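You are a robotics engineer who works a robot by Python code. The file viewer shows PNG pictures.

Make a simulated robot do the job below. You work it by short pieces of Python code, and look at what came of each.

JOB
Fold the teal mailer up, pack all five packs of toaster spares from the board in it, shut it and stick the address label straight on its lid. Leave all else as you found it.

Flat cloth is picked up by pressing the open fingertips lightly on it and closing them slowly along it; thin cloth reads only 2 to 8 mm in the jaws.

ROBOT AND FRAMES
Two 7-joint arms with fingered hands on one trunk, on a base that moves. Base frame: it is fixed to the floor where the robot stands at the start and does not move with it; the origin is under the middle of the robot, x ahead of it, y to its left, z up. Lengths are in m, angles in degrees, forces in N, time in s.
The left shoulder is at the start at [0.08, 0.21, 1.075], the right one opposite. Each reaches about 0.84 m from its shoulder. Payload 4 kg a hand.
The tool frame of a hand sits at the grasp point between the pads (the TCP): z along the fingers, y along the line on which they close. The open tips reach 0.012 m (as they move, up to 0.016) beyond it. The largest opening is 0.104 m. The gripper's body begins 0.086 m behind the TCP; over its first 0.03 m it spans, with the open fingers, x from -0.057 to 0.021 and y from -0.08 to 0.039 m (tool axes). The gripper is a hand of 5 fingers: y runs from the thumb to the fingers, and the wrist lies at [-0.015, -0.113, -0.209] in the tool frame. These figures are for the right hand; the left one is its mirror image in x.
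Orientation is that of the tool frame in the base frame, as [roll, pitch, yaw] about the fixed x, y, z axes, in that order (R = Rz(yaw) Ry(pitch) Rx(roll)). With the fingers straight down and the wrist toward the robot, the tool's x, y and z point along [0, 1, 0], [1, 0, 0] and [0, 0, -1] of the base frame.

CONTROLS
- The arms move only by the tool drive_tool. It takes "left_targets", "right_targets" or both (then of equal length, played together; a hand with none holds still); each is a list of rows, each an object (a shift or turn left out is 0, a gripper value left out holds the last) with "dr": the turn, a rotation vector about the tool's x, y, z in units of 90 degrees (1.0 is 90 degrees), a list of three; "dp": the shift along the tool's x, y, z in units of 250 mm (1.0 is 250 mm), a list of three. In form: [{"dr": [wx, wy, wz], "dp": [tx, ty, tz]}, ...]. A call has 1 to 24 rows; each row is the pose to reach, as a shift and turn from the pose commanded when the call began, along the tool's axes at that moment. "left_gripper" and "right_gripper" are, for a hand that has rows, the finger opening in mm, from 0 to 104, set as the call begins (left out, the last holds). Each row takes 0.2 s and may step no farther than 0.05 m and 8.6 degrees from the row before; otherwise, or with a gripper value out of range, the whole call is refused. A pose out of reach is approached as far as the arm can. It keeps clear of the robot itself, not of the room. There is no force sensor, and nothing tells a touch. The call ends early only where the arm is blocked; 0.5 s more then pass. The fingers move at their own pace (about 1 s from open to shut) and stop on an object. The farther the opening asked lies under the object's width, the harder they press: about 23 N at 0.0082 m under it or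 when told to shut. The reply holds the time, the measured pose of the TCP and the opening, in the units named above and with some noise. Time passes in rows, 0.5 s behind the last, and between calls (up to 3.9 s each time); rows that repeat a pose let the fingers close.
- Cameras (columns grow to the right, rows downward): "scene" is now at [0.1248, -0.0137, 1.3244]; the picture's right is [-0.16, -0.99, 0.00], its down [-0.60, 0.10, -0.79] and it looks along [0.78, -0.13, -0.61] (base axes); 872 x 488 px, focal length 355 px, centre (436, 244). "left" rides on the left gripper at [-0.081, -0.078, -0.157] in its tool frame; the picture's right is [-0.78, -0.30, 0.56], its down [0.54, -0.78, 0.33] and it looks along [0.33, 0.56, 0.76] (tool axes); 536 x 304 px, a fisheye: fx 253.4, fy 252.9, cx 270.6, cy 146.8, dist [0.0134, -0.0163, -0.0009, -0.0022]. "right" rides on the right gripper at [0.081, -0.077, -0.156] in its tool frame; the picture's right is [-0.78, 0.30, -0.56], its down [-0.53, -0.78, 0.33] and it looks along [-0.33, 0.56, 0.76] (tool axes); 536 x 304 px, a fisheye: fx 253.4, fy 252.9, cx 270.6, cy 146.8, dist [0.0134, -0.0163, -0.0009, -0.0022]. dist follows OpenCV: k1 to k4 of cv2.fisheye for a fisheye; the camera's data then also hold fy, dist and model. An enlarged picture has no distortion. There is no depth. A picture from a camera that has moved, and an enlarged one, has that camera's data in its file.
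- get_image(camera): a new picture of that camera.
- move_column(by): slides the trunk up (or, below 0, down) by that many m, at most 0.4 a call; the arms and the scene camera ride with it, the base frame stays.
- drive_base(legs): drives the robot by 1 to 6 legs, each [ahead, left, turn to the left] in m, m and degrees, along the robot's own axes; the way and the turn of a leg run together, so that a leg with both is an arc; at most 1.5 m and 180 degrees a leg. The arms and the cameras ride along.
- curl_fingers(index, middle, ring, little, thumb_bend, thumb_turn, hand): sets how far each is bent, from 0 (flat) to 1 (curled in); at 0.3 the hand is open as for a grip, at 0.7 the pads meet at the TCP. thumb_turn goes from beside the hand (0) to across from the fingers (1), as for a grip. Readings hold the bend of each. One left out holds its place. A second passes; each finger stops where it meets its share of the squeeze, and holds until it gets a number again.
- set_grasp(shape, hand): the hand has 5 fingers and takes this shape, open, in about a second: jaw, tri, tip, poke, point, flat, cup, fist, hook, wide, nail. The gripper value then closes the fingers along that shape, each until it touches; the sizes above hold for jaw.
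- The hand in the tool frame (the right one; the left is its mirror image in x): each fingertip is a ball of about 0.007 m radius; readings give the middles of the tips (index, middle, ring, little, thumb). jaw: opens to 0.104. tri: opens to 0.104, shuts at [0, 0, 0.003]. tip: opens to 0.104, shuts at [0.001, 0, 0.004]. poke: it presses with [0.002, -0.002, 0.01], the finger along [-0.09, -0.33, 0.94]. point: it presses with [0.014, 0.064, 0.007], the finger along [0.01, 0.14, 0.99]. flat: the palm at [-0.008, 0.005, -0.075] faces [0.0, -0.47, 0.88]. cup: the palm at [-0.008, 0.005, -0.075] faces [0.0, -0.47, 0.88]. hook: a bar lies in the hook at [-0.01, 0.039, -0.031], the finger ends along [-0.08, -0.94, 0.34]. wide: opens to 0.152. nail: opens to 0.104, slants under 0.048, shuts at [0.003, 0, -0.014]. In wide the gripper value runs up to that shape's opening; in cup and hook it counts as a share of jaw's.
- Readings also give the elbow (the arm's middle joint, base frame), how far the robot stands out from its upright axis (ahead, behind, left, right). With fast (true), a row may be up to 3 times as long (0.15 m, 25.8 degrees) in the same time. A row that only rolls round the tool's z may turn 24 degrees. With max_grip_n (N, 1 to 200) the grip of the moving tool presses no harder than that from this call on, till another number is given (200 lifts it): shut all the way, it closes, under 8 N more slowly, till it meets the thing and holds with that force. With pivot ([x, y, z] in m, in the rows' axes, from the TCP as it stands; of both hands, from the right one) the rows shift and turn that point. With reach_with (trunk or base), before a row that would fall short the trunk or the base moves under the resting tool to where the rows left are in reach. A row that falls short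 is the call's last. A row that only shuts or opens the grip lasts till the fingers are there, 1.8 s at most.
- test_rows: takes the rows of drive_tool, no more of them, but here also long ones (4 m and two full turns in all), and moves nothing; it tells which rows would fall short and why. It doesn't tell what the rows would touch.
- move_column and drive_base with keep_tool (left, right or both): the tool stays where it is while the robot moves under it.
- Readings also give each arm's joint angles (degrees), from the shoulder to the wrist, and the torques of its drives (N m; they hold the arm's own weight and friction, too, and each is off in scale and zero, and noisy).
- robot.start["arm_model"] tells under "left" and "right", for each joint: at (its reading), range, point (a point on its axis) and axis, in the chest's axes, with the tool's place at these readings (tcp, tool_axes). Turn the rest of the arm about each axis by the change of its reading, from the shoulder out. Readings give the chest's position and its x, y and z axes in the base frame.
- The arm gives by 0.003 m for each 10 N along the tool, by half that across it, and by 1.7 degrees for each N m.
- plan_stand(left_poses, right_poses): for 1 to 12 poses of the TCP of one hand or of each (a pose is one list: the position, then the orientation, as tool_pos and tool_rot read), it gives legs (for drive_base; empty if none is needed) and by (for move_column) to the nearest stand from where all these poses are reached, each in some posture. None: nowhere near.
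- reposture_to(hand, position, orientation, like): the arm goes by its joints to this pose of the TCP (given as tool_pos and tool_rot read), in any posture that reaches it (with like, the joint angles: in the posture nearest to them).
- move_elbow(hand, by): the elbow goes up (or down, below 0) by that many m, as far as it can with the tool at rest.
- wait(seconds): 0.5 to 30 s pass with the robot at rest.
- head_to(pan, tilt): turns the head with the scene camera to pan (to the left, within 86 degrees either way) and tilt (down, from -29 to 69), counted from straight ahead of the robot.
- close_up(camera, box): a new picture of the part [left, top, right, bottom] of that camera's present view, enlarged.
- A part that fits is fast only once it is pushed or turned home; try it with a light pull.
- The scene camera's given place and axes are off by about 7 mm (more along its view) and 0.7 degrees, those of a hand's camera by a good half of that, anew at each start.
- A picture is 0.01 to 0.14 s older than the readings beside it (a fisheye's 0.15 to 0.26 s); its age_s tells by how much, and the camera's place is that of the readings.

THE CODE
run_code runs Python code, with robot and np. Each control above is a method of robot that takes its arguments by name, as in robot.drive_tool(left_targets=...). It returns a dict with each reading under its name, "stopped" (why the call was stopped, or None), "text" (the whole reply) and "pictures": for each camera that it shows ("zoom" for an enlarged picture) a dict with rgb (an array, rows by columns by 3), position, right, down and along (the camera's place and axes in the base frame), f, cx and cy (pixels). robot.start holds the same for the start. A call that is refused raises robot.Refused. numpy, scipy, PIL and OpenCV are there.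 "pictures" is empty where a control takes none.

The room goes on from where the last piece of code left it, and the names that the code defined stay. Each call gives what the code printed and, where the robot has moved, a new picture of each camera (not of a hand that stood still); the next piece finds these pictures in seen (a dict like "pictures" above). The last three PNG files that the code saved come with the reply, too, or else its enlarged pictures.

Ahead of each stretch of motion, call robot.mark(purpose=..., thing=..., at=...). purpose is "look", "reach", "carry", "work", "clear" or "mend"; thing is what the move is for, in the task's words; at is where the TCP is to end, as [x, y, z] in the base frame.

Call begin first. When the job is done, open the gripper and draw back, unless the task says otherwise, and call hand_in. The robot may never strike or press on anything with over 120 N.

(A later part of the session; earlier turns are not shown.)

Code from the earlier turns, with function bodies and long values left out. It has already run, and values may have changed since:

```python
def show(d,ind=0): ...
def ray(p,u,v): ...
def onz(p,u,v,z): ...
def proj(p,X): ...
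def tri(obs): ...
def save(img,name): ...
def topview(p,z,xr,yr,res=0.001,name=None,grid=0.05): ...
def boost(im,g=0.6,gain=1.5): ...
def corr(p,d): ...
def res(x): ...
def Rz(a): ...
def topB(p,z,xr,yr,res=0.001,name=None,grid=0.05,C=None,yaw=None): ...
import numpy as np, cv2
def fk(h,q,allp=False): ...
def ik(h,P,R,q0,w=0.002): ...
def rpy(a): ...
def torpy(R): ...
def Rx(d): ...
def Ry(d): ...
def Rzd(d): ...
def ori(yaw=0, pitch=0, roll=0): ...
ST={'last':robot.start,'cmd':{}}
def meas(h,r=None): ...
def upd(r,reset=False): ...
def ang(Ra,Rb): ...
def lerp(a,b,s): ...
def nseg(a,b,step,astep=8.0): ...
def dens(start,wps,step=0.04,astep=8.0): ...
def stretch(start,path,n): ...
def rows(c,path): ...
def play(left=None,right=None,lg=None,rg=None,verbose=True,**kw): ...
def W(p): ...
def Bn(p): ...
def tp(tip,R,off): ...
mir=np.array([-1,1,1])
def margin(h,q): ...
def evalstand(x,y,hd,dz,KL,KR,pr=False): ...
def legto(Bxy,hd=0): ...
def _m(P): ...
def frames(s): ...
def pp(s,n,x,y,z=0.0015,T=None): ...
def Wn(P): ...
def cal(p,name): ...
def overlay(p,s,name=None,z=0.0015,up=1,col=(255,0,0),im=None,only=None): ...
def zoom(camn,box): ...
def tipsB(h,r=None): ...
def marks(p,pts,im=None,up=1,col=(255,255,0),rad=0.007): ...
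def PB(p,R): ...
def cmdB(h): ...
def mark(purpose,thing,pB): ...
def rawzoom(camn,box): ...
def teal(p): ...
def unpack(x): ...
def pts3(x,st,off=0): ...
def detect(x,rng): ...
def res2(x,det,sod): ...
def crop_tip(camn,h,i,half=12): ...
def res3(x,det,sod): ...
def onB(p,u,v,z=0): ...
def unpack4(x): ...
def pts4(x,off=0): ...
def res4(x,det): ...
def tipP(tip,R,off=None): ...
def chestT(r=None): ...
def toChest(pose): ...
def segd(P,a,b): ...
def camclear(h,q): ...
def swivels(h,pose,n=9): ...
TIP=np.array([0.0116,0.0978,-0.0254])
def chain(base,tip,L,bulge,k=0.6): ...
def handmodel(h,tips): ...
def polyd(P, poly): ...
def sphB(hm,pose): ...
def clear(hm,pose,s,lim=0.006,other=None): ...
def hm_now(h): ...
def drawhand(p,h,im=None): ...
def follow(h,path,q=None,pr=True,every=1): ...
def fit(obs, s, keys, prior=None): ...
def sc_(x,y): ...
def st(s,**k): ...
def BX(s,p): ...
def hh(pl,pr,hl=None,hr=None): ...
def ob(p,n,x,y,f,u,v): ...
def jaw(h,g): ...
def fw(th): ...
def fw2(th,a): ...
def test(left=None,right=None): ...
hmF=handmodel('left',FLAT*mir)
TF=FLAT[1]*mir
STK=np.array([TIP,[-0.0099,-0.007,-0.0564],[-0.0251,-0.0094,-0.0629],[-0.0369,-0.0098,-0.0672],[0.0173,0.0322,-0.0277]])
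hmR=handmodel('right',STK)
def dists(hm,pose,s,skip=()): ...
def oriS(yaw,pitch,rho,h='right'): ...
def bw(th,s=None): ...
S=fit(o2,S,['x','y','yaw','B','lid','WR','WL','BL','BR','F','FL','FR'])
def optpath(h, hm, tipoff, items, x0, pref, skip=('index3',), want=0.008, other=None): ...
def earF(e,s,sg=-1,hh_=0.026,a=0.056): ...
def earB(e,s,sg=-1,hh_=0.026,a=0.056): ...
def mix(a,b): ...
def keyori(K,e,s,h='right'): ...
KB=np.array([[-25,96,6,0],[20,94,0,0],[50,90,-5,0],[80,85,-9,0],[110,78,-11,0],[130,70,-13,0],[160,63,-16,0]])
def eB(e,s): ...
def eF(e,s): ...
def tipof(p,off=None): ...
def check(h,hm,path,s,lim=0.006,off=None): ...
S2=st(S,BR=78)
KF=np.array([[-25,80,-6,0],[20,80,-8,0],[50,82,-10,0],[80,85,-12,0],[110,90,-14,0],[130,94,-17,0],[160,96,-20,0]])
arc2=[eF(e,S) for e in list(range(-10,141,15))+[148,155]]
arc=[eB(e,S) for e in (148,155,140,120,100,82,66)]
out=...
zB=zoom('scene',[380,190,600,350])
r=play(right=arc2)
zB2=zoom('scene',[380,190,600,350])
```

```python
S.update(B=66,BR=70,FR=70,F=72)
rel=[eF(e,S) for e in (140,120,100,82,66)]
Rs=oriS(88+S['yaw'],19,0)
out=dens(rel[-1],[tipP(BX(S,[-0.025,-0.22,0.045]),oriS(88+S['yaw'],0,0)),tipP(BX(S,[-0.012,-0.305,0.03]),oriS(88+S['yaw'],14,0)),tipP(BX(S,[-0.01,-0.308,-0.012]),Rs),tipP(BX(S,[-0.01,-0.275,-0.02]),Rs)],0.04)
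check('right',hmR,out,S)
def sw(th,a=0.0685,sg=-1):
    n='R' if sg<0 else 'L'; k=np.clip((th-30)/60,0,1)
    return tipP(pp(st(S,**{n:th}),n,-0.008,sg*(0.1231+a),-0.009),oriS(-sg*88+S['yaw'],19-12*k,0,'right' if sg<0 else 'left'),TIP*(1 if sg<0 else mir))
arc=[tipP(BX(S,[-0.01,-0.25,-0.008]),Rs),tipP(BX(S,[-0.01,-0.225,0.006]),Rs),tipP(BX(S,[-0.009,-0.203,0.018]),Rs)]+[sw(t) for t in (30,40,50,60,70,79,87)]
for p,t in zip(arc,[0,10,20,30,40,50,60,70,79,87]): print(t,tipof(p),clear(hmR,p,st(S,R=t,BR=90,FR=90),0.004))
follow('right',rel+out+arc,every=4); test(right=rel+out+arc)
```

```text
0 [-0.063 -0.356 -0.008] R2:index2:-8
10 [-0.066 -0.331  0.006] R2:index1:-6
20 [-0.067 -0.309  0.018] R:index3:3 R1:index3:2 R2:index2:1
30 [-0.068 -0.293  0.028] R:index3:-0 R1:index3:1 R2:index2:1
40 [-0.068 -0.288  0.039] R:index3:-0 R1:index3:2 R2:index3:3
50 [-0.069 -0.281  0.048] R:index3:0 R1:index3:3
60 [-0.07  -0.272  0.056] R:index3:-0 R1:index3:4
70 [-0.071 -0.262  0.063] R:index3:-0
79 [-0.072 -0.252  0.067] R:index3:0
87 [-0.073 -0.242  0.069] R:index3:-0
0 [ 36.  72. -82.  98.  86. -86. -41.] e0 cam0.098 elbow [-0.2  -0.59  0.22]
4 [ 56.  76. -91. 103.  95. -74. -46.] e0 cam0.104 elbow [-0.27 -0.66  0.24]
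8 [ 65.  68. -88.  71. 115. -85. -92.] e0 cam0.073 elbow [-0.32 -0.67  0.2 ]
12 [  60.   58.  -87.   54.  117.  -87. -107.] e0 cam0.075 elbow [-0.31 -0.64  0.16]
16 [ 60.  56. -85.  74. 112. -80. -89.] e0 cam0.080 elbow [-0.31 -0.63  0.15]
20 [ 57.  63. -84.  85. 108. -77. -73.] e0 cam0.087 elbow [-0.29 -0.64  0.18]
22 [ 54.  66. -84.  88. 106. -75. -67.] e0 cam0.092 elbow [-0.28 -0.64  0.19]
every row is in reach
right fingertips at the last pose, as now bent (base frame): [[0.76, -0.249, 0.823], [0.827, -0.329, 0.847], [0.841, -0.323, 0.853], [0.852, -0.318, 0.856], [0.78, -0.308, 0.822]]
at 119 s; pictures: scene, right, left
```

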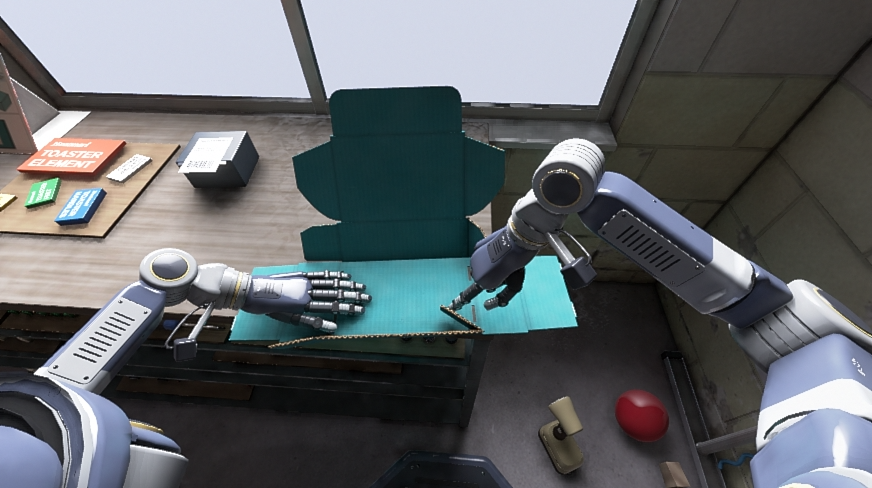

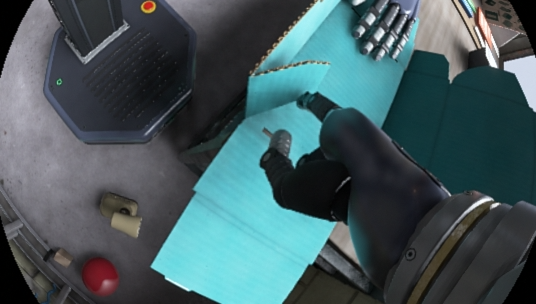

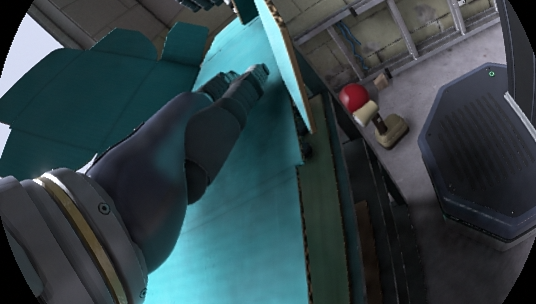

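```python
mark('reach','teal mailer right side wall',Bn(out[-1][0]))
r=play(right=rel+out)
zB=zoom('scene',[380,190,600,350]); zC=zoom('right',[100,0,450,220]); zD=zoom('left',[150,0,380,160])
overlay(zB,S,'o1.png'); overlay(zC,S,'o2.png'); overlay(zD,S,'o3.png')
```

```text
right err mm (bench axes) [-2.   0.7 -1. ] deg 0.3 gap 0.0497 q [58.0, 48.7, -66.6, 55.0, 98.3, -96.4, -103.7]
at 122 s; pictures: scene, right, left, o1.png, o2.png, o3.png
```

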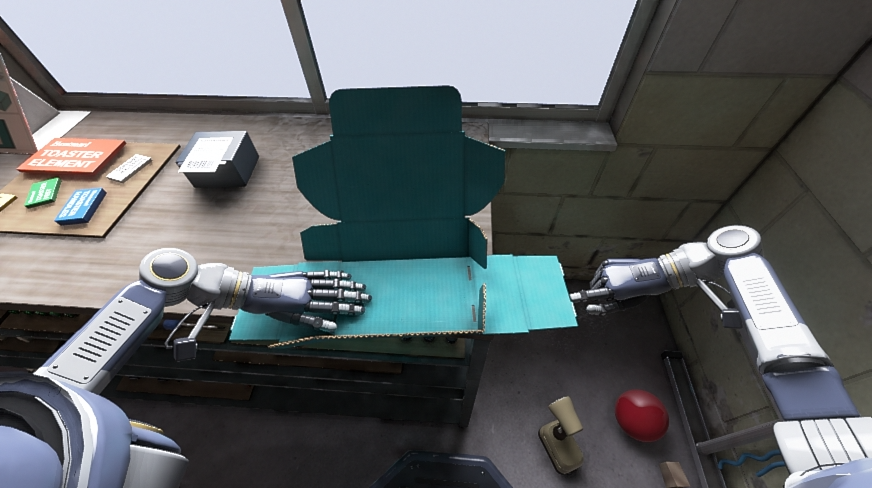

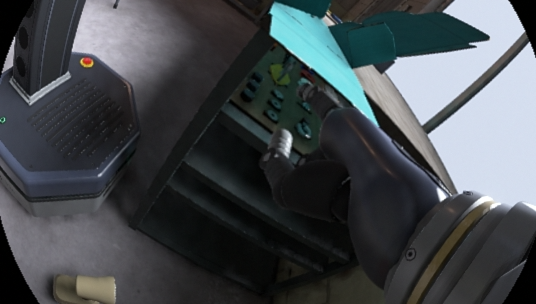

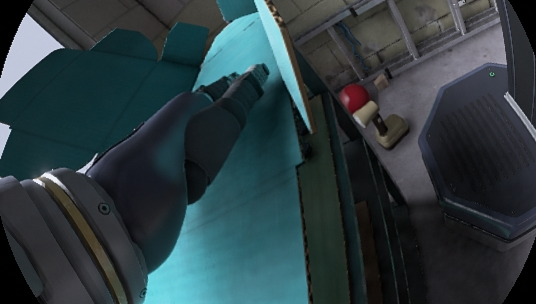

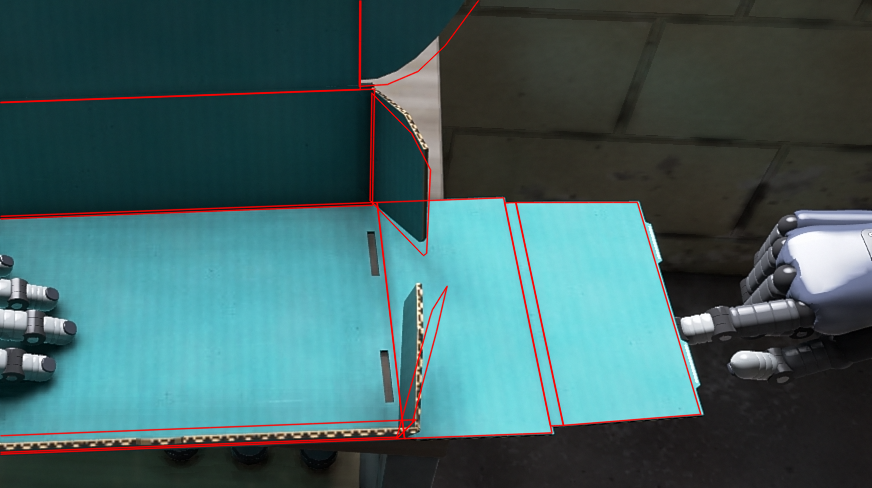

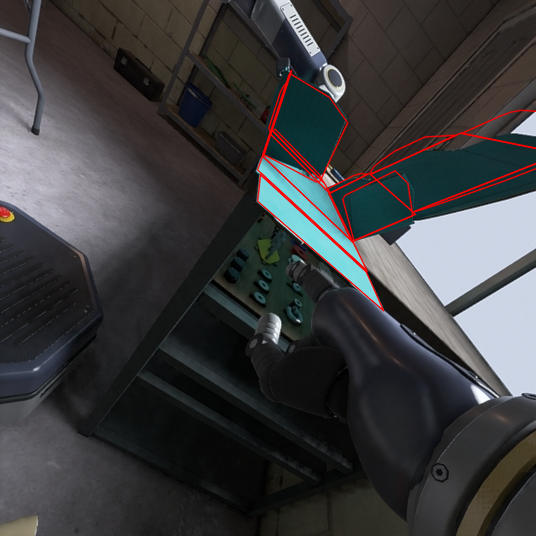

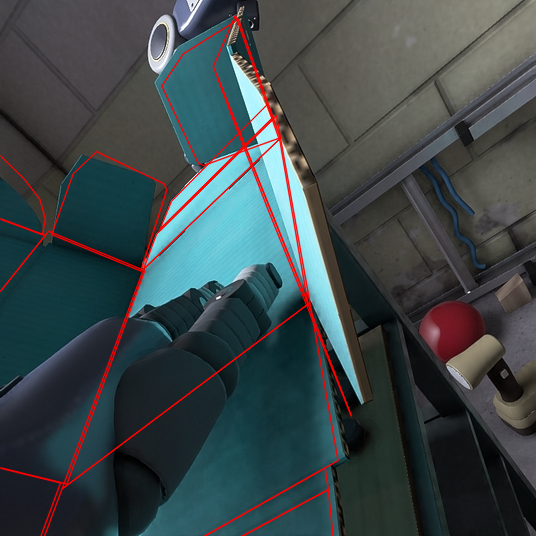

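```python
o=[ob(zB,'B',0.158,-0.1215,1,373,85),ob(zB,'BR',0.139,-0.1945,1,424,150),ob(zB,'BR',0.085,-0.1945,1,421,239),ob(zB,'F',-0.1555,-0.1215,1,419,427),ob(zB,'FR',-0.139,-0.1945,1,416,284),
 ob(zD,'FL',-0.139,0.1945,1,301,187),ob(zD,'FR',-0.139,-0.1945,1,154,77),ob(zD,'BR',0.139,-0.1945,1,84,154),ob(zD,'B',0.158,-0.1215,1,46,237)]
S=fit(o,S,['B','BR','F','FR','FL'])
mark('work','teal mailer right side wall',Bn(arc[-1][0]))
r=play(right=arc[:7]); print(tipsB('right')[0],tipof(arc[6]),tipsB('left')[:3])
zB=zoom('scene',[380,190,600,350]); zC=zoom('right',[100,0,450,220]); zD=zoom('left',[150,0,380,160])
overlay(zB,st(S,R=60),'o1.png'); overlay(zC,st(S,R=60),'o2.png'); overlay(zD,st(S,R=60),'o3.png')
```

```text
{'B': 59.4983, 'BR': 72.2223, 'F': 68.858, 'FR': 82.6629, 'FL': -8.5238} res [-0.6 -2.  -0.2  1.9  0.8  2.  -3.1  1.4  0.6  1.1  3.2  7.8  1.3  6.  -0.2  1.7  0.8  3.9]
right err mm (bench axes) [-1.3 -0.3 -1.2] deg 0.2 gap 0.046 q [55.7, 49.1, -68.1, 83.1, 94.8, -90.1, -74.7]
[-0.0701 -0.2766  0.0483] [-0.07  -0.272  0.056] [[-0.1169 -0.0369  0.0093]
 [-0.0925 -0.0427  0.0078]
 [-0.0721 -0.0304  0.0093]]
at 124 s; pictures: scene, right, o1.png, o2.png, o3.png
```

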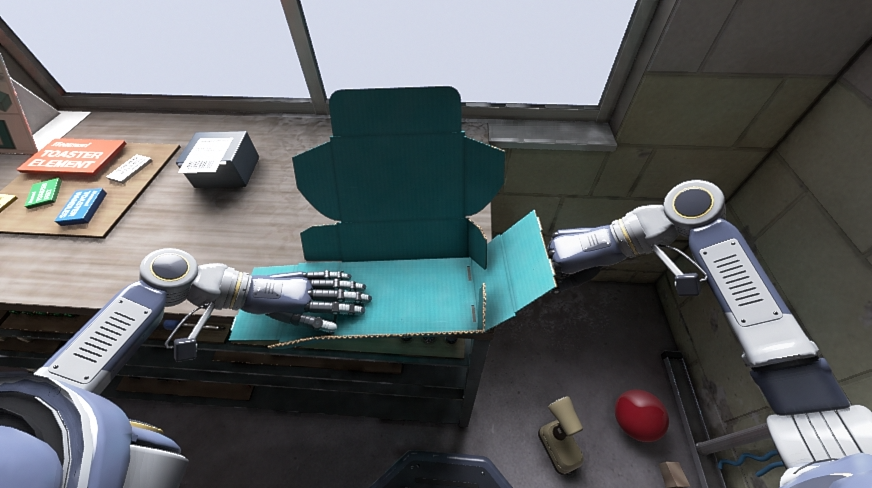

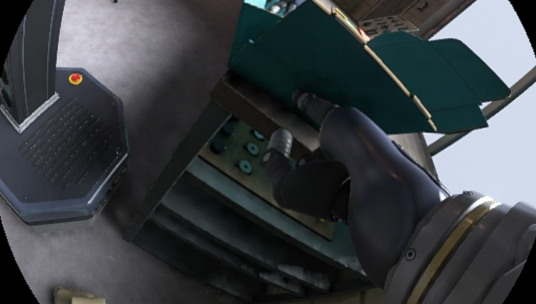

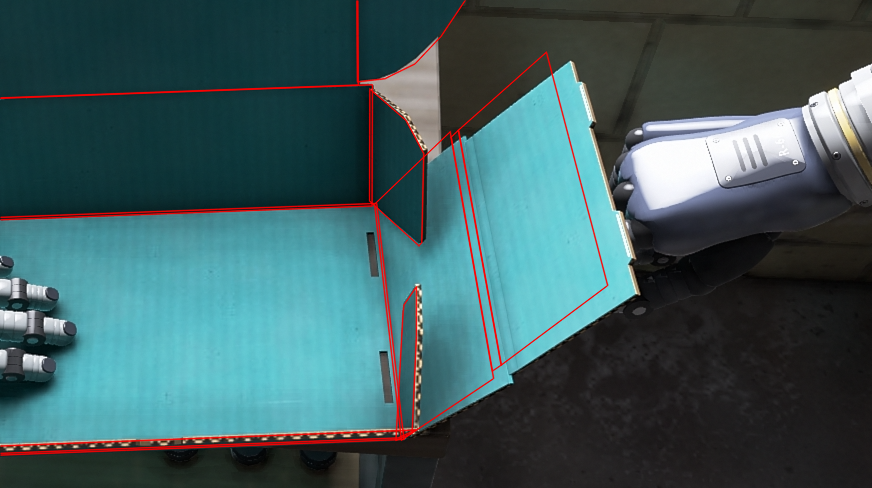

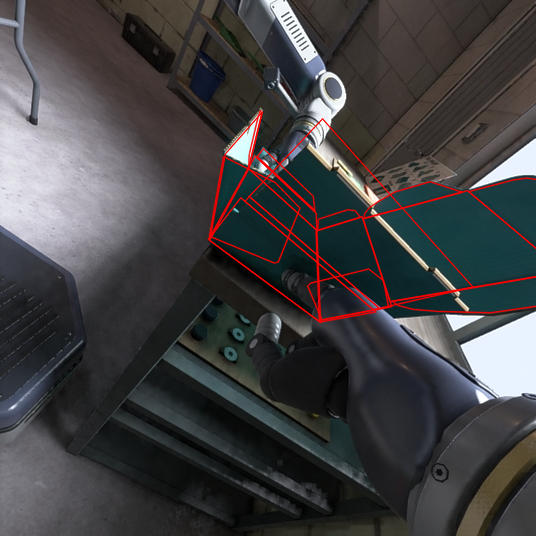

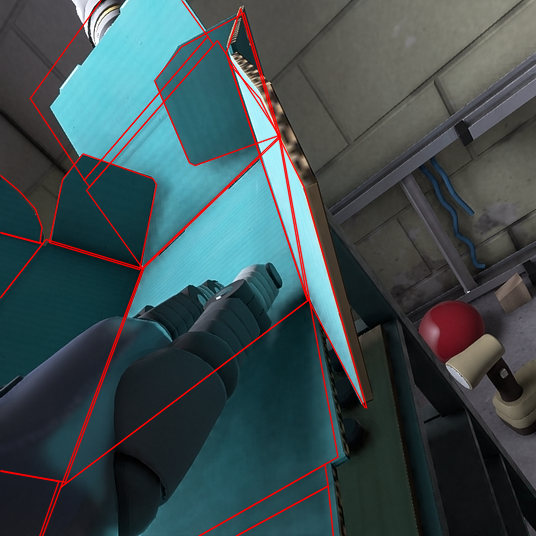

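```python
arc=[sw(t) for t in (68,76,83,89,93)]
r=play(right=arc); print(tipsB('right')[0],tipof(arc[-1]),tipsB('left')[:3])
zB=zoom('scene',[380,190,600,350]); zD=zoom('left',[150,0,380,160])
overlay(zB,st(S,R=87,BR=88,FR=88),'o1.png'); overlay(zD,st(S,R=87,BR=88,FR=88),'o3.png')
```

```text
right err mm (bench axes) [-2.6 -1.1  0.6] deg 0.4 gap 0.0469 q [51.0, 52.3, -68.3, 90.2, 91.0, -88.4, -63.1]
[-0.071  -0.2405  0.0651] [-0.074 -0.235  0.07 ] [[-0.118  -0.0368  0.0084]
 [-0.0936 -0.0439  0.0068]
 [-0.0732 -0.0293  0.0077]]
at 126 s; pictures: scene, right, left, o1.png, o3.png
```

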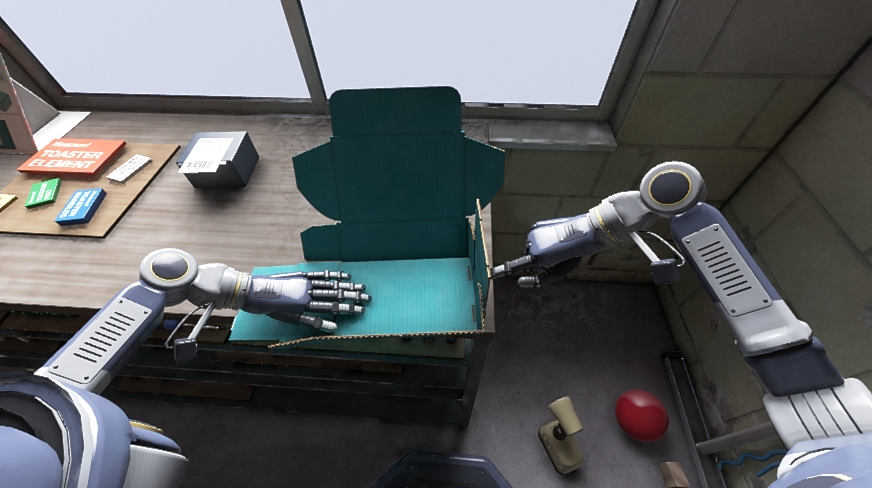

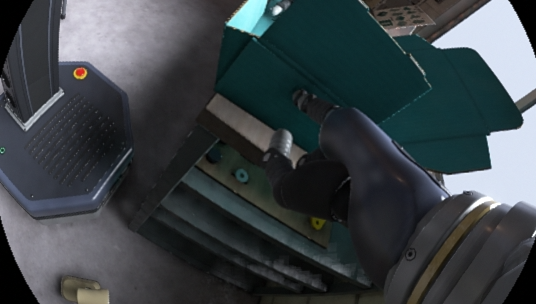

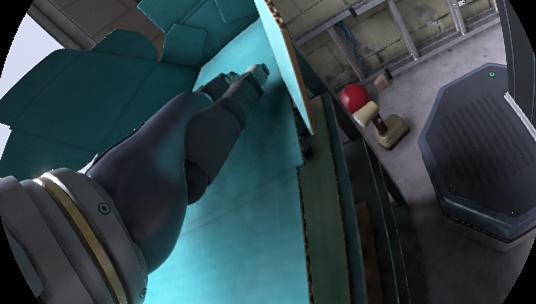

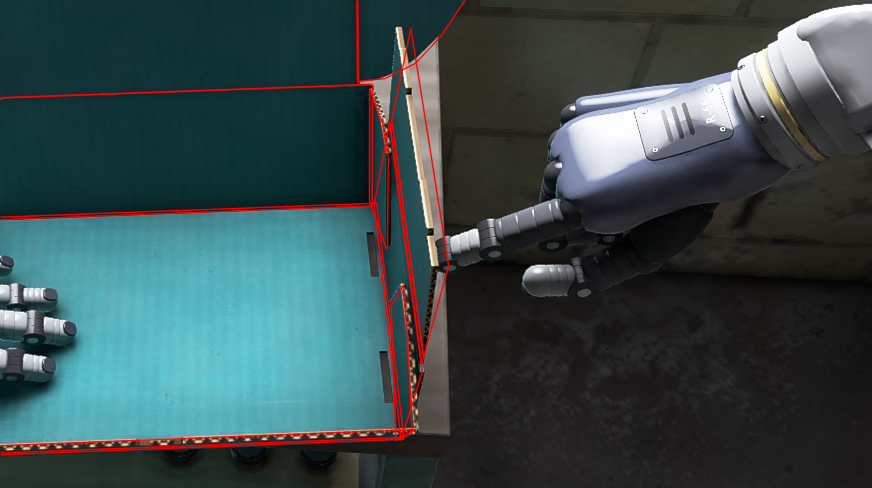

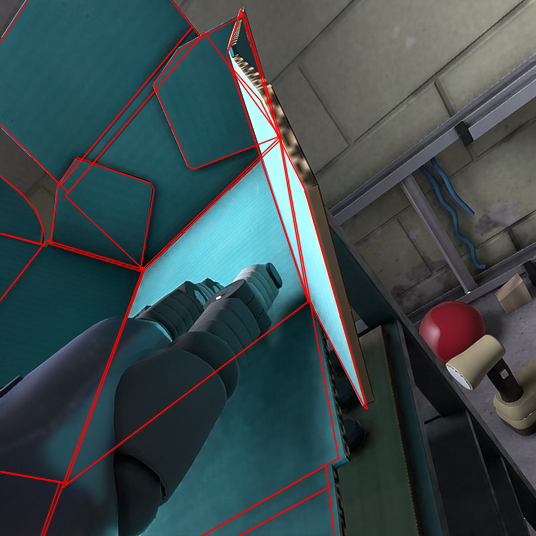

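```python
Rs=cmdB('right')[1]
rel=dens(ST['cmd']['right'],[(*tipP(BX(S,[-0.008,-0.16,0.068]),Rs),0.014),(*tipP(BX(S,[-0.008,-0.205,0.066]),Rs),0.02),tipP(BX(S,[-0.008,-0.255,0.08]),Rs),tipP(BX(S,[-0.008,-0.28,0.125]),Rs),tipP(BX(S,[-0.008,-0.26,0.19]),oriS(88+S['yaw'],3,0))],0.035)
S2=st(S,R=45,BR=74,FR=83)
check('right',hmR,rel[5:],S2)
p0,R0=cmdB('left')
up=dens(ST['cmd']['left'],[PB(p0+[0.003,0.0,0.025],R0),PB(p0+[0.015,0.05,0.075],R0),PB(p0+[0.07,0.13,0.11],ori(-80,6))],0.035)
check('left',hmF,up,S2,off=TF)
mark('clear','teal mailer right side wall',Bn(rel[-1][0]))
n0=6
r=play(left=[ST['cmd']['left']]*n0+stretch(ST['cmd']['left'],up,max(len(up),len(rel)-n0)),right=rel[:n0]+stretch(rel[n0-1],rel[n0:],max(len(up),len(rel)-n0)))
mark('reach','teal mailer base panel and left ears',BX(S,[-0.005,-0.045,0.01]))
r=upd(robot.set_grasp(shape='jaw',hand='right'))
r=upd(robot.set_grasp(shape='point',hand='left'))
r=upd(robot.curl_fingers(index=0.0,hand='left')); print(r['left_bend'],r['left_fingertips'])
zB=zoom('scene',[200,170,600,380]); overlay(zB,S2,'o1.png')
```

```text
right 0 [-0.066 -0.311  0.066] R2:index3:3
left 0 [-0.089 -0.044  0.015] base:middle3:5
left err mm (bench axes) [ 0.8 -1.3  0.3] deg 0.2 gap 0.0 q [76.9, 76.2, -83.7, 71.0, 117.8, -88.6, -86.4]
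right err mm (bench axes) [-2.6  0.2 -0.9] deg 0.2 gap 0.0496 q [58.8, 76.3, -62.0, 80.4, 110.4, -102.6, -67.3]
[0.01, 1.0, 1.0, 1.0, 0.99, 0.87] [[-0.0116, 0.0947, -0.0225], [0.0102, -0.0072, -0.057], [0.0253, -0.0091, -0.0621], [0.0368, -0.0095, -0.0666], [-0.0185, 0.0314, -0.0261]]
at 132 s; pictures: scene, right, left, o1.png
```

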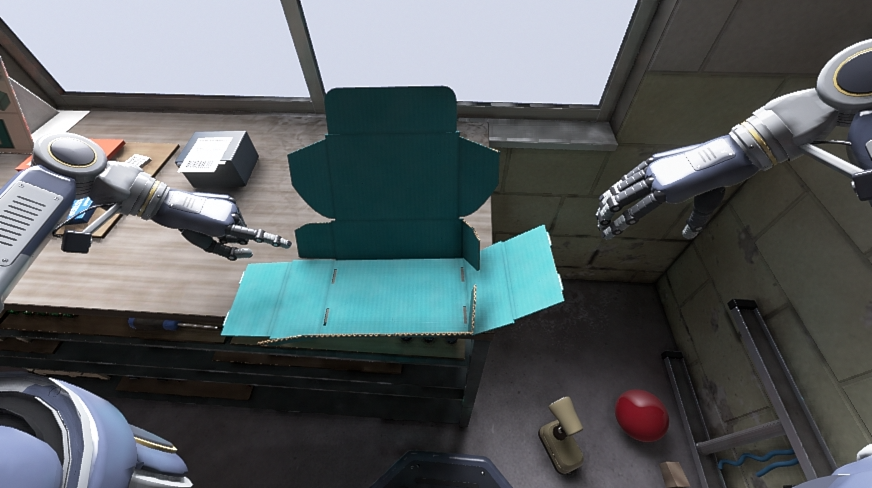

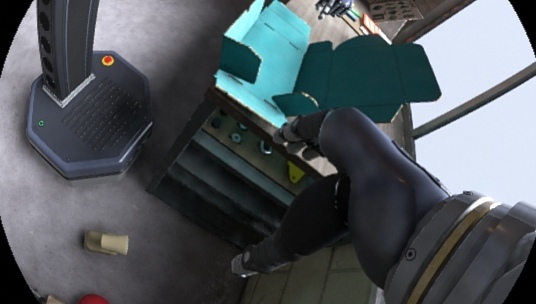

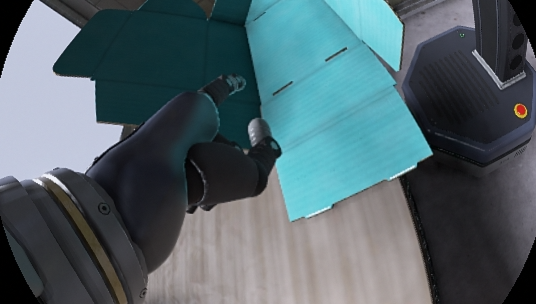

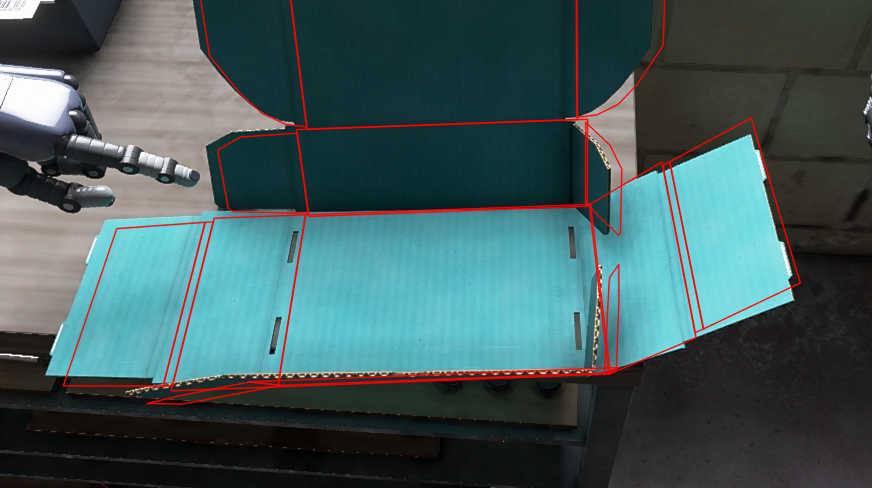

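```python
zD=zoom('left',[60,0,460,240]); zC=zoom('right',[200,0,450,150]); save(zD['rgb'],'o2.png'); save(zC['rgb'],'o3.png')
o=[ob(zB,'base',0.041,0.118,1,293,247),ob(zB,'base',-0.041,0.118,1,275.5,335),ob(zB,'base',0.041,-0.118,1,572,242),ob(zB,'base',-0.041,-0.118,1,577.5,331),ob(zB,'L2',-0.0712,0.2865,1,46,375),ob(zB,'L2',0.0712,0.2865,1,105,220),
 ob(zB,'R2',0.0712,-0.2865,1,751,135),ob(zB,'R2',-0.0712,-0.2865,1,792,298),ob(zB,'R',-0.0785,-0.204,1,684,346),ob(zB,'BL',0.139,0.1945,1,206,146),ob(zB,'B',0.158,0.1215,1,286,125),ob(zB,'BR',0.139,-0.1945,1,607,168),ob(zB,'BR',0.085,-0.1945,1,605,232),
 ob(zB,'FR',-0.139,-0.1945,1,597,265),ob(zB,'FL',-0.139,0.1945,1,125,392),ob(zB,'F',-0.1555,0.1215,1,226,373)]
S=fit(o,st(S2,R=37),['x','y','yaw','R','R1','B','BR','BL','F','FR','FL'])
overlay(zD,S,'o2.png'); overlay(zC,S,'o3.png'); overlay(zB,S,'o1.png')
```

```text
{'x': -0.0791, 'y': -0.0934, 'yaw': 4.7402, 'R': 36.7743, 'R1': 2.3272, 'B': 57.9175, 'BR': 73.1309, 'BL': -5.597, 'F': 70.0434, 'FR': 83.6589, 'FL': -8.0615} res [ 0.1 -0.5  0.2  0.2  0.1 -0.3  0.5 -0.8  0.8  0.4  0.8  0.6 -1.5 -0.4  0.5  1.5 -0.5  0.5 -0.5 -0.8 -0.8 -0.3 -0.2 -0.4  0.2  0.3  0.  -0.1  0.8  0.  -0.6
  0. ]
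at 134 s; pictures: o2.png, o3.png, o1.png
```

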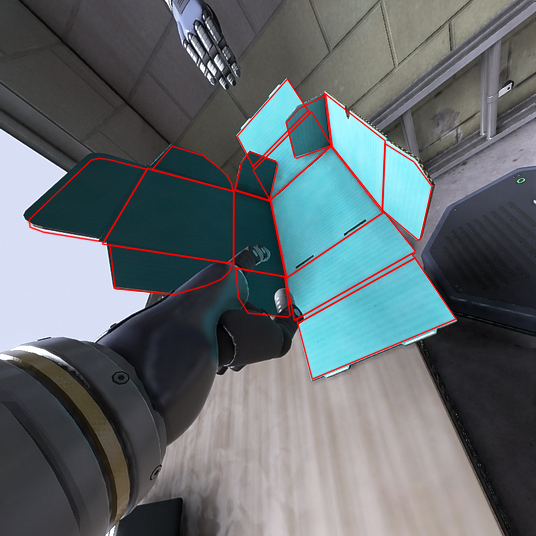

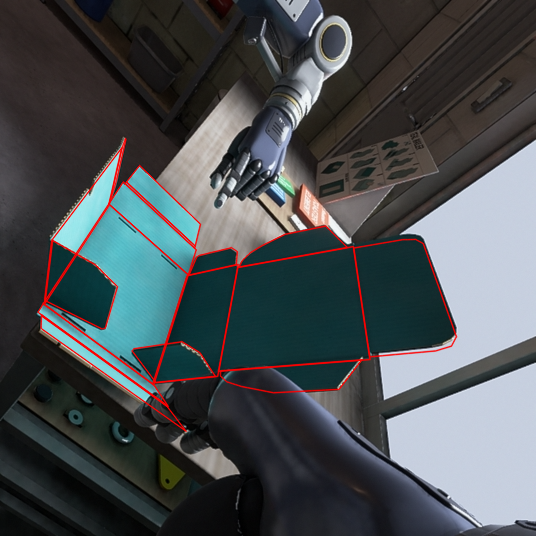

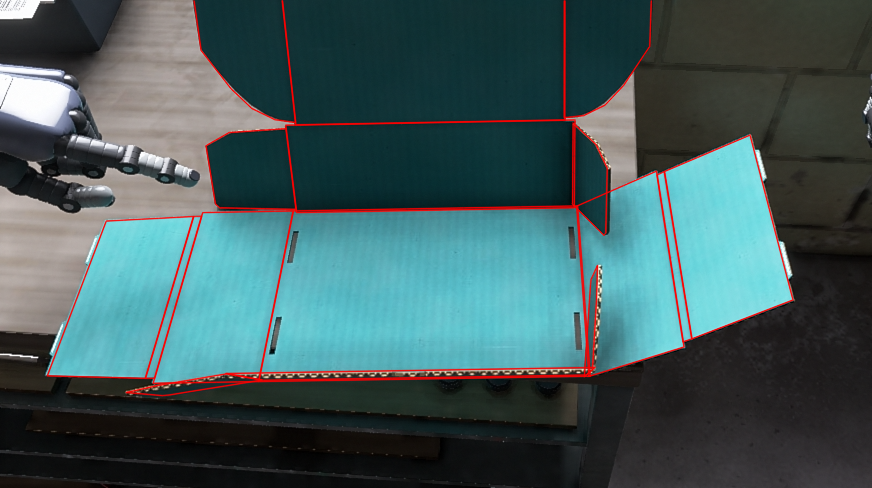

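```python
TL_=TIP*mir; hmS=handmodel('left',STK*mir)
Rh=ori(85+S['yaw'],0); hr=BX(S,[-0.008,-0.04,0.0095]); holdR=PB(hr,Rh)
pr=dens(ST['cmd']['right'],[PB(BX(S,[-0.008,-0.2,0.17]),Rh),PB(BX(S,[-0.008,-0.06,0.125]),Rh),PB(hr+[0,0,0.05],Rh),PB(hr+[0,0,0.012],Rh),(*holdR,0.006)],0.04)
check('right',jaw('right',75),pr,S,0.008,False)
def eBL(e,s): return tipP(earB(e,s,1,0.024)[0],keyori(KBL,e,s,'left'),TL_)
def eFL(e,s): return tipP(earF(e,s,1,0.024)[0],keyori(KFL,e,s,'left'),TL_)
KBL=np.array([[-25,92,-6,0],[20,91,-6,0],[50,89,-7,0],[80,85,-9,0],[110,78,-11,0],[130,70,-13,0],[160,63,-16,0]]); KFL=KF.copy()
oth=(jaw('right',75),holdR)
for e in (-24,-5,20,50,80,110,130,150): print('B',e,tipof(eBL(e,S),TL_),clear(hmS,eBL(e,S),st(S,BL=max(e,-6)),0.006,other=oth))
for e in (-22,-5,20,50,80,110,130,150): print('F',e,tipof(eFL(e,S),TL_),clear(hmS,eFL(e,S),st(S,BL=72,FL=max(e,-8)),0.006,other=oth))
pl=dens(ST['cmd']['left'],[tipP(BX(S,[0.11,0.225,0.06]),keyori(KBL,-25,S,'left'),TL_),tipP(BX(S,[0.135,0.2,0.03]),keyori(KBL,-25,S,'left'),TL_),eBL(-24,S)],0.03)
check('left',hmS,pl,S,off=TL_)
arcB=[eBL(e,S) for e in list(range(-10,141,15))+[150,138,118,98,80,64]]
out=dens(arcB[-1],[tipP(BX(S,[0.025,0.19,0.055]),keyori(KBL,75,S,'left'),TL_),tipP(BX(S,[-0.06,0.212,0.07]),keyori(KFL,0,S,'left'),TL_),tipP(BX(S,[-0.12,0.21,0.055]),keyori(KFL,-10,S,'left'),TL_),tipP(BX(S,[-0.122,0.19,0.03]),keyori(KFL,-25,S,'left'),TL_),eFL(-22,S)],0.035)
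check('left',hmS,out,st(S,BL=72),off=TL_)
arcF=[eFL(e,S) for e in list(range(-10,141,15))+[148,138,118,98,80,66]]
follow('left',pl+arcB+out+arcF,every=6); follow('right',pr,every=4); test(pl,pr); test(left=pl+arcB+out+arcF)
```

```text
right 11 [-0.084 -0.134  0.021] base:middle3:7
right 12 [-0.084 -0.134  0.015] base:middle3:1 bench:middle3:4
right 13 [-0.084 -0.134  0.009] base:middle3:-5 bench:middle3:-2
B -24 [0.023 0.083 0.005] BL:index2:2 bench:index3:-2
B -5 [0.008 0.09  0.014] BL:index2:-8
B 20 [-0.013  0.089  0.027] BL:index2:-3
B 50 [-0.034  0.074  0.042] BL:index3:0
B 80 [-0.046  0.049  0.05 ] BL:index3:0
B 110 [-0.045  0.019  0.051] BL:index3:0
B 130 [-0.038  0.001  0.048] BL:index3:-0
B 150 [-0.026 -0.013  0.041] BL:index3:-0
F -22 [-0.206  0.065  0.014] FL:index2:2
F -5 [-0.192  0.073  0.019] FL:index2:-7
F 20 [-0.169  0.076  0.028] FL:index2:-1
F 50 [-0.143  0.065  0.037] FL:index3:0
F 80 [-0.126  0.042  0.042] FL:index3:-0
F 110 [-0.121  0.013  0.043] FL:index3:-0
F 130 [-0.127 -0.006  0.041] FL:index3:-0
F 150 [-0.137 -0.022  0.036] FL:index3:-0
left 7 [0.023 0.083 0.005] BL:index2:2 bench:index3:-2
left 8 [-0.206  0.065  0.014] FL:index2:2
0 [ 73.  79. -86.  64. 118. -89. -90.] e0 cam0.066 elbow [-0.34  0.3   0.26]
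6 [  54.   79.  -89.   43.  112.  -87. -100.] e0 cam0.071 elbow [-0.25  0.26  0.26]
12 [ 70.  80. -91.  72. 111. -83. -84.] e0 cam0.076 elbow [-0.32  0.3   0.26]
18 [ 73.  81. -91. 100.  95. -72. -38.] e0 cam0.109 elbow [-0.34  0.3   0.27]
24 [ 72.  80. -89.  78. 109. -82. -79.] e0 cam0.079 elbow [-0.34  0.3   0.26]
30 [ 104.   97. -105.  101.  126.  -70.  -89.] e0 cam0.093 elbow [-0.5   0.3   0.36]
36 [  97.   98. -114.  104.  125.  -59.  -85.] e0 cam0.105 elbow [-0.46  0.3   0.37]
42 [ 80.  86. -96. 103. 106. -75. -66.] e0 cam0.093 elbow [-0.38  0.31  0.3 ]
48 [ 83.  84. -95. 102. 105. -77. -66.] e0 cam0.091 elbow [-0.39  0.31  0.28]
50 [ 90.  85. -97. 102. 108. -75. -71.] e0 cam0.091 elbow [-0.43  0.31  0.29]
0 [ 60.  84. -72.  85. 119. -92. -65.] e0 cam0.073 elbow [-0.28 -0.68  0.27]
4 [ 47.  87. -73.  98. 112. -78. -38.] e0 cam0.106 elbow [-0.22 -0.64  0.29]
8 [ 24.  82. -78.  96.  96. -68. -21.] e0 cam0.115 elbow [-0.15 -0.55  0.27]
12 [ 22.  67. -87.  92.  82. -60. -26.] e0 cam0.116 elbow [-0.17 -0.53  0.2 ]
13 [ 22.  66. -86.  91.  81. -60. -26.] e0 cam0.116 elbow [-0.17 -0.53  0.19]
every row is in reach
left fingertips at the last pose, as now bent (base frame): [[0.678, 0.084, 0.766], [0.646, 0.18, 0.809], [0.657, 0.19, 0.815], [0.668, 0.195, 0.819], [0.64, 0.136, 0.774]]
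right fingertips at the last pose, as now bent (base frame): [[0.656, -0.11, 0.767], [0.671, -0.101, 0.766], [0.685, -0.094, 0.77], [0.7, -0.088, 0.789], [0.718, -0.212, 0.768]]
every row is in reach
left fingertips at the last pose, as now bent (base frame): [[0.555, -0.017, 0.801], [0.512, 0.07, 0.853], [0.522, 0.081, 0.859], [0.532, 0.088, 0.863], [0.51, 0.028, 0.815]]
at 136 s; pictures: scene
```

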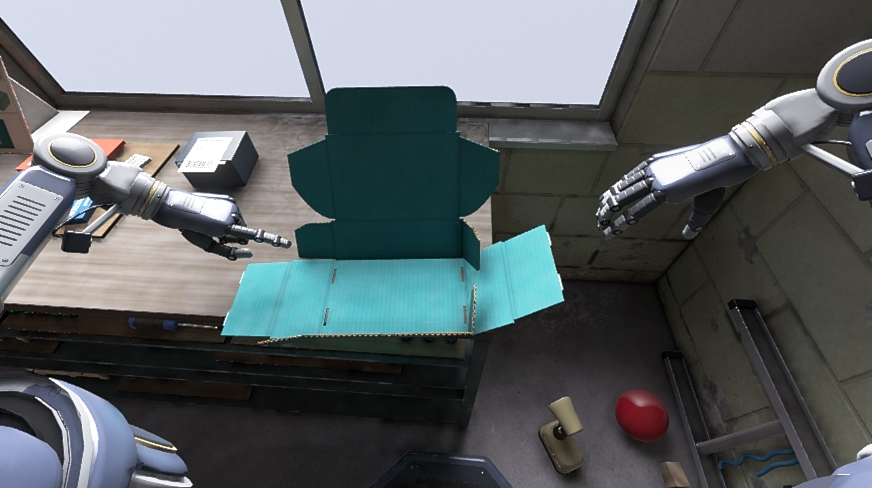

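```python
KBL=np.array([[-25,94,4,0],[20,93,0,0],[50,90,-5,0],[80,85,-9,0],[110,78,-11,0],[130,70,-13,0],[160,63,-16,0]])
def eBL(e,s): return tipP(earB(e,s,1,np.interp(e,[-25,20,80],[0.052,0.04,0.027]))[0],keyori(KBL,e,s,'left'),TL_)
def eFL(e,s): return tipP(earF(e,s,1,np.interp(e,[-25,20,80],[0.036,0.032,0.028]))[0],keyori(KFL,e,s,'left'),TL_)
for e in (-28,-5,20,50,80,110,130,150): print('B',e,tipof(eBL(e,S),TL_),clear(hmS,eBL(e,S),st(S,BL=max(e,-6)),0.006,other=oth))
pl=dens(ST['cmd']['left'],[tipP(BX(S,[0.12,0.225,0.06]),keyori(KBL,-25,S,'left'),TL_),tipP(BX(S,[0.148,0.2,0.035]),keyori(KBL,-25,S,'left'),TL_),eBL(-28,S)],0.03)
check('left',hmS,pl,S,off=TL_)
mark('reach','teal mailer base panel and left back ear',hr)
r=play(left=pl,right=pr,rg=75); print(tipsB('right'))
arcB=[eBL(e,S) for e in list(range(-14,141,14))+[148]]
mark('work','teal mailer left back ear',Bn(arcB[-1][0]))
r=play(left=arcB); print(tipsB('left')[0],tipof(arcB[-1],TL_))
zB=zoom('scene',[240,190,460,350]); overlay(zB,st(S,BL=140),'o1.png'); zC=zoom('right',[150,0,400,200]); overlay(zC,st(S,BL=140),'o2.png')
```

```text
B -28 [0.041 0.083 0.027] 
B -5 [0.02  0.091 0.034] BL:index2:-7
B 20 [-0.004  0.089  0.041] BL:index2:-1
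B 50 [-0.029  0.074  0.05 ] BL:index3:0
B 80 [-0.044  0.049  0.053] BL:index3:0
B 110 [-0.044  0.019  0.054] BL:index3:-0
B 130 [-0.036  0.002  0.05 ] BL:index3:0
B 150 [-0.024 -0.012  0.043] BL:index3:0
left err mm (bench axes) [-0.7 -0.7  2.1] deg 0.1 gap 0.0511 q [48.5, 76.0, -84.3, 31.9, 117.1, -92.7, -107.2]
right err mm (bench axes) [0.6 1.4 4.5] deg 0.4 gap 0.0734 q [22.1, 65.1, -85.3, 91.9, 80.6, -60.7, -26.1]
[[-0.0886 -0.0884  0.011 ]
 [-0.0715 -0.0884  0.0105]
 [-0.056  -0.0877  0.0139]
 [-0.0405 -0.0897  0.0272]
 [-0.0832 -0.1777  0.0116]]
left err mm (bench axes) [-0.1 -2.2 -0.5] deg 0.1 gap 0.0556 q [71.1, 85.4, -94.8, 99.9, 96.8, -67.5, -34.2]
[-0.029  -0.0205  0.0485] [-0.025 -0.011  0.044]
at 145 s; pictures: scene, right, left, o1.png, o2.png
```

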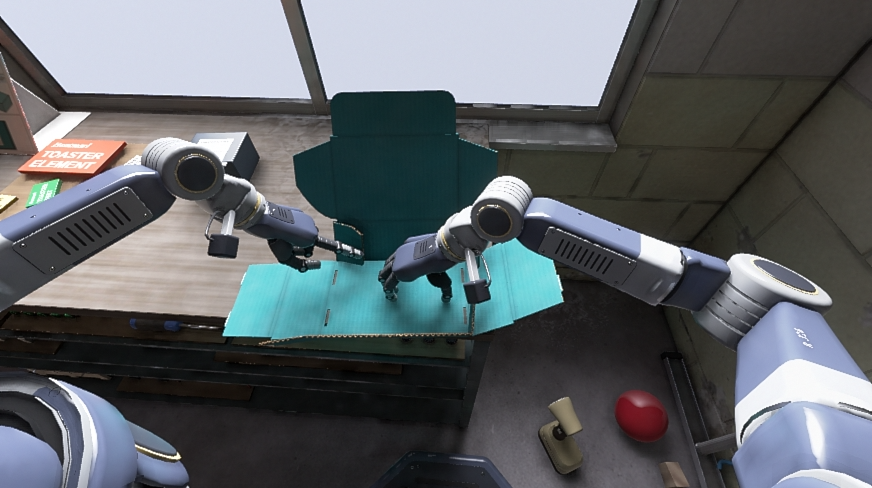

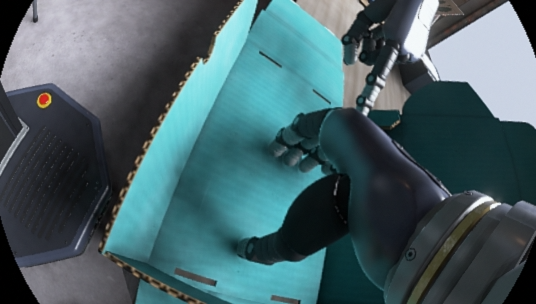

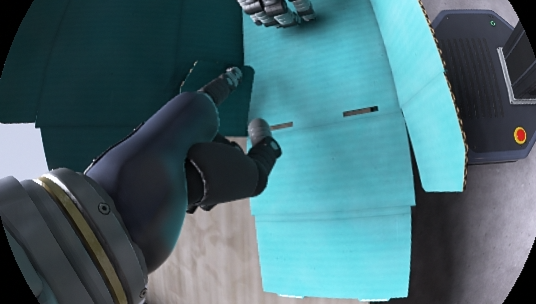

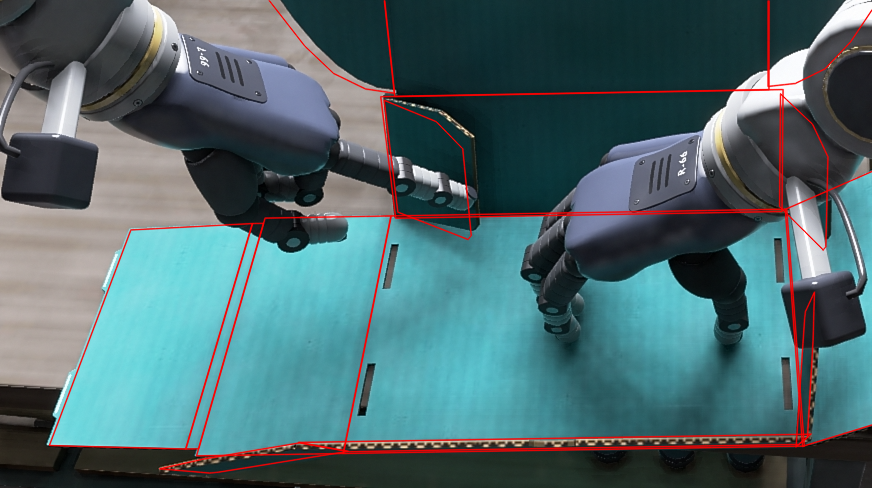

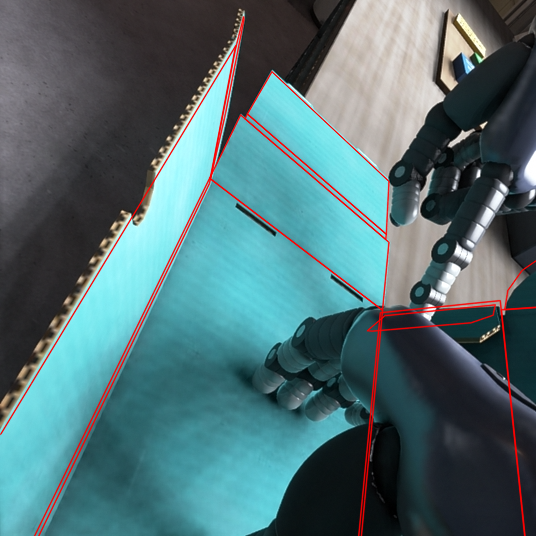

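```python
rel=[eBL(e,S) for e in (134,116,98,80,64)]
out=dens(rel[-1],[tipP(BX(S,[0.03,0.19,0.06]),keyori(KBL,75,S,'left'),TL_),tipP(BX(S,[-0.06,0.212,0.07]),keyori(KFL,0,S,'left'),TL_),tipP(BX(S,[-0.122,0.21,0.055]),keyori(KFL,-10,S,'left'),TL_),tipP(BX(S,[-0.128,0.19,0.034]),keyori(KFL,-25,S,'left'),TL_),eFL(-26,S)],0.035)
check('left',hmS,out,st(S,BL=74,B=54),off=TL_)
mark('reach','teal mailer left front ear',Bn(out[-1][0]))
r=play(left=rel+out)
arcF=[eFL(e,S) for e in list(range(-12,143,14))+[148,148,136,118,100,82,66]]
mark('work','teal mailer left front ear',Bn(arcF[12][0]))
r=play(left=arcF)
S.update(BL=74,FL=76)
zB=zoom('scene',[240,190,460,350]); overlay(zB,S,'o1.png'); zC=zoom('right',[100,0,400,200]); overlay(zC,S,'o2.png');zD=zoom('left',[60,0,460,240]); overlay(zD,S,'o3.png')
```

```text
left 8 [-0.213  0.063  0.024] FL:index2:5
left err mm (bench axes) [ 1.9 44.  31. ] deg 1.0 gap 0.0511 q [106.5, 102.1, -111.6, 104.7, 130.1, -65.0, -94.2]
left err mm (bench axes) [ 2.5 41.3 34.4] deg 0.8 gap 0.0511 q [91.1, 95.3, -98.0, 96.5, 119.4, -75.5, -78.9]
at 152 s; pictures: scene, left, o1.png, o2.png, o3.png
```

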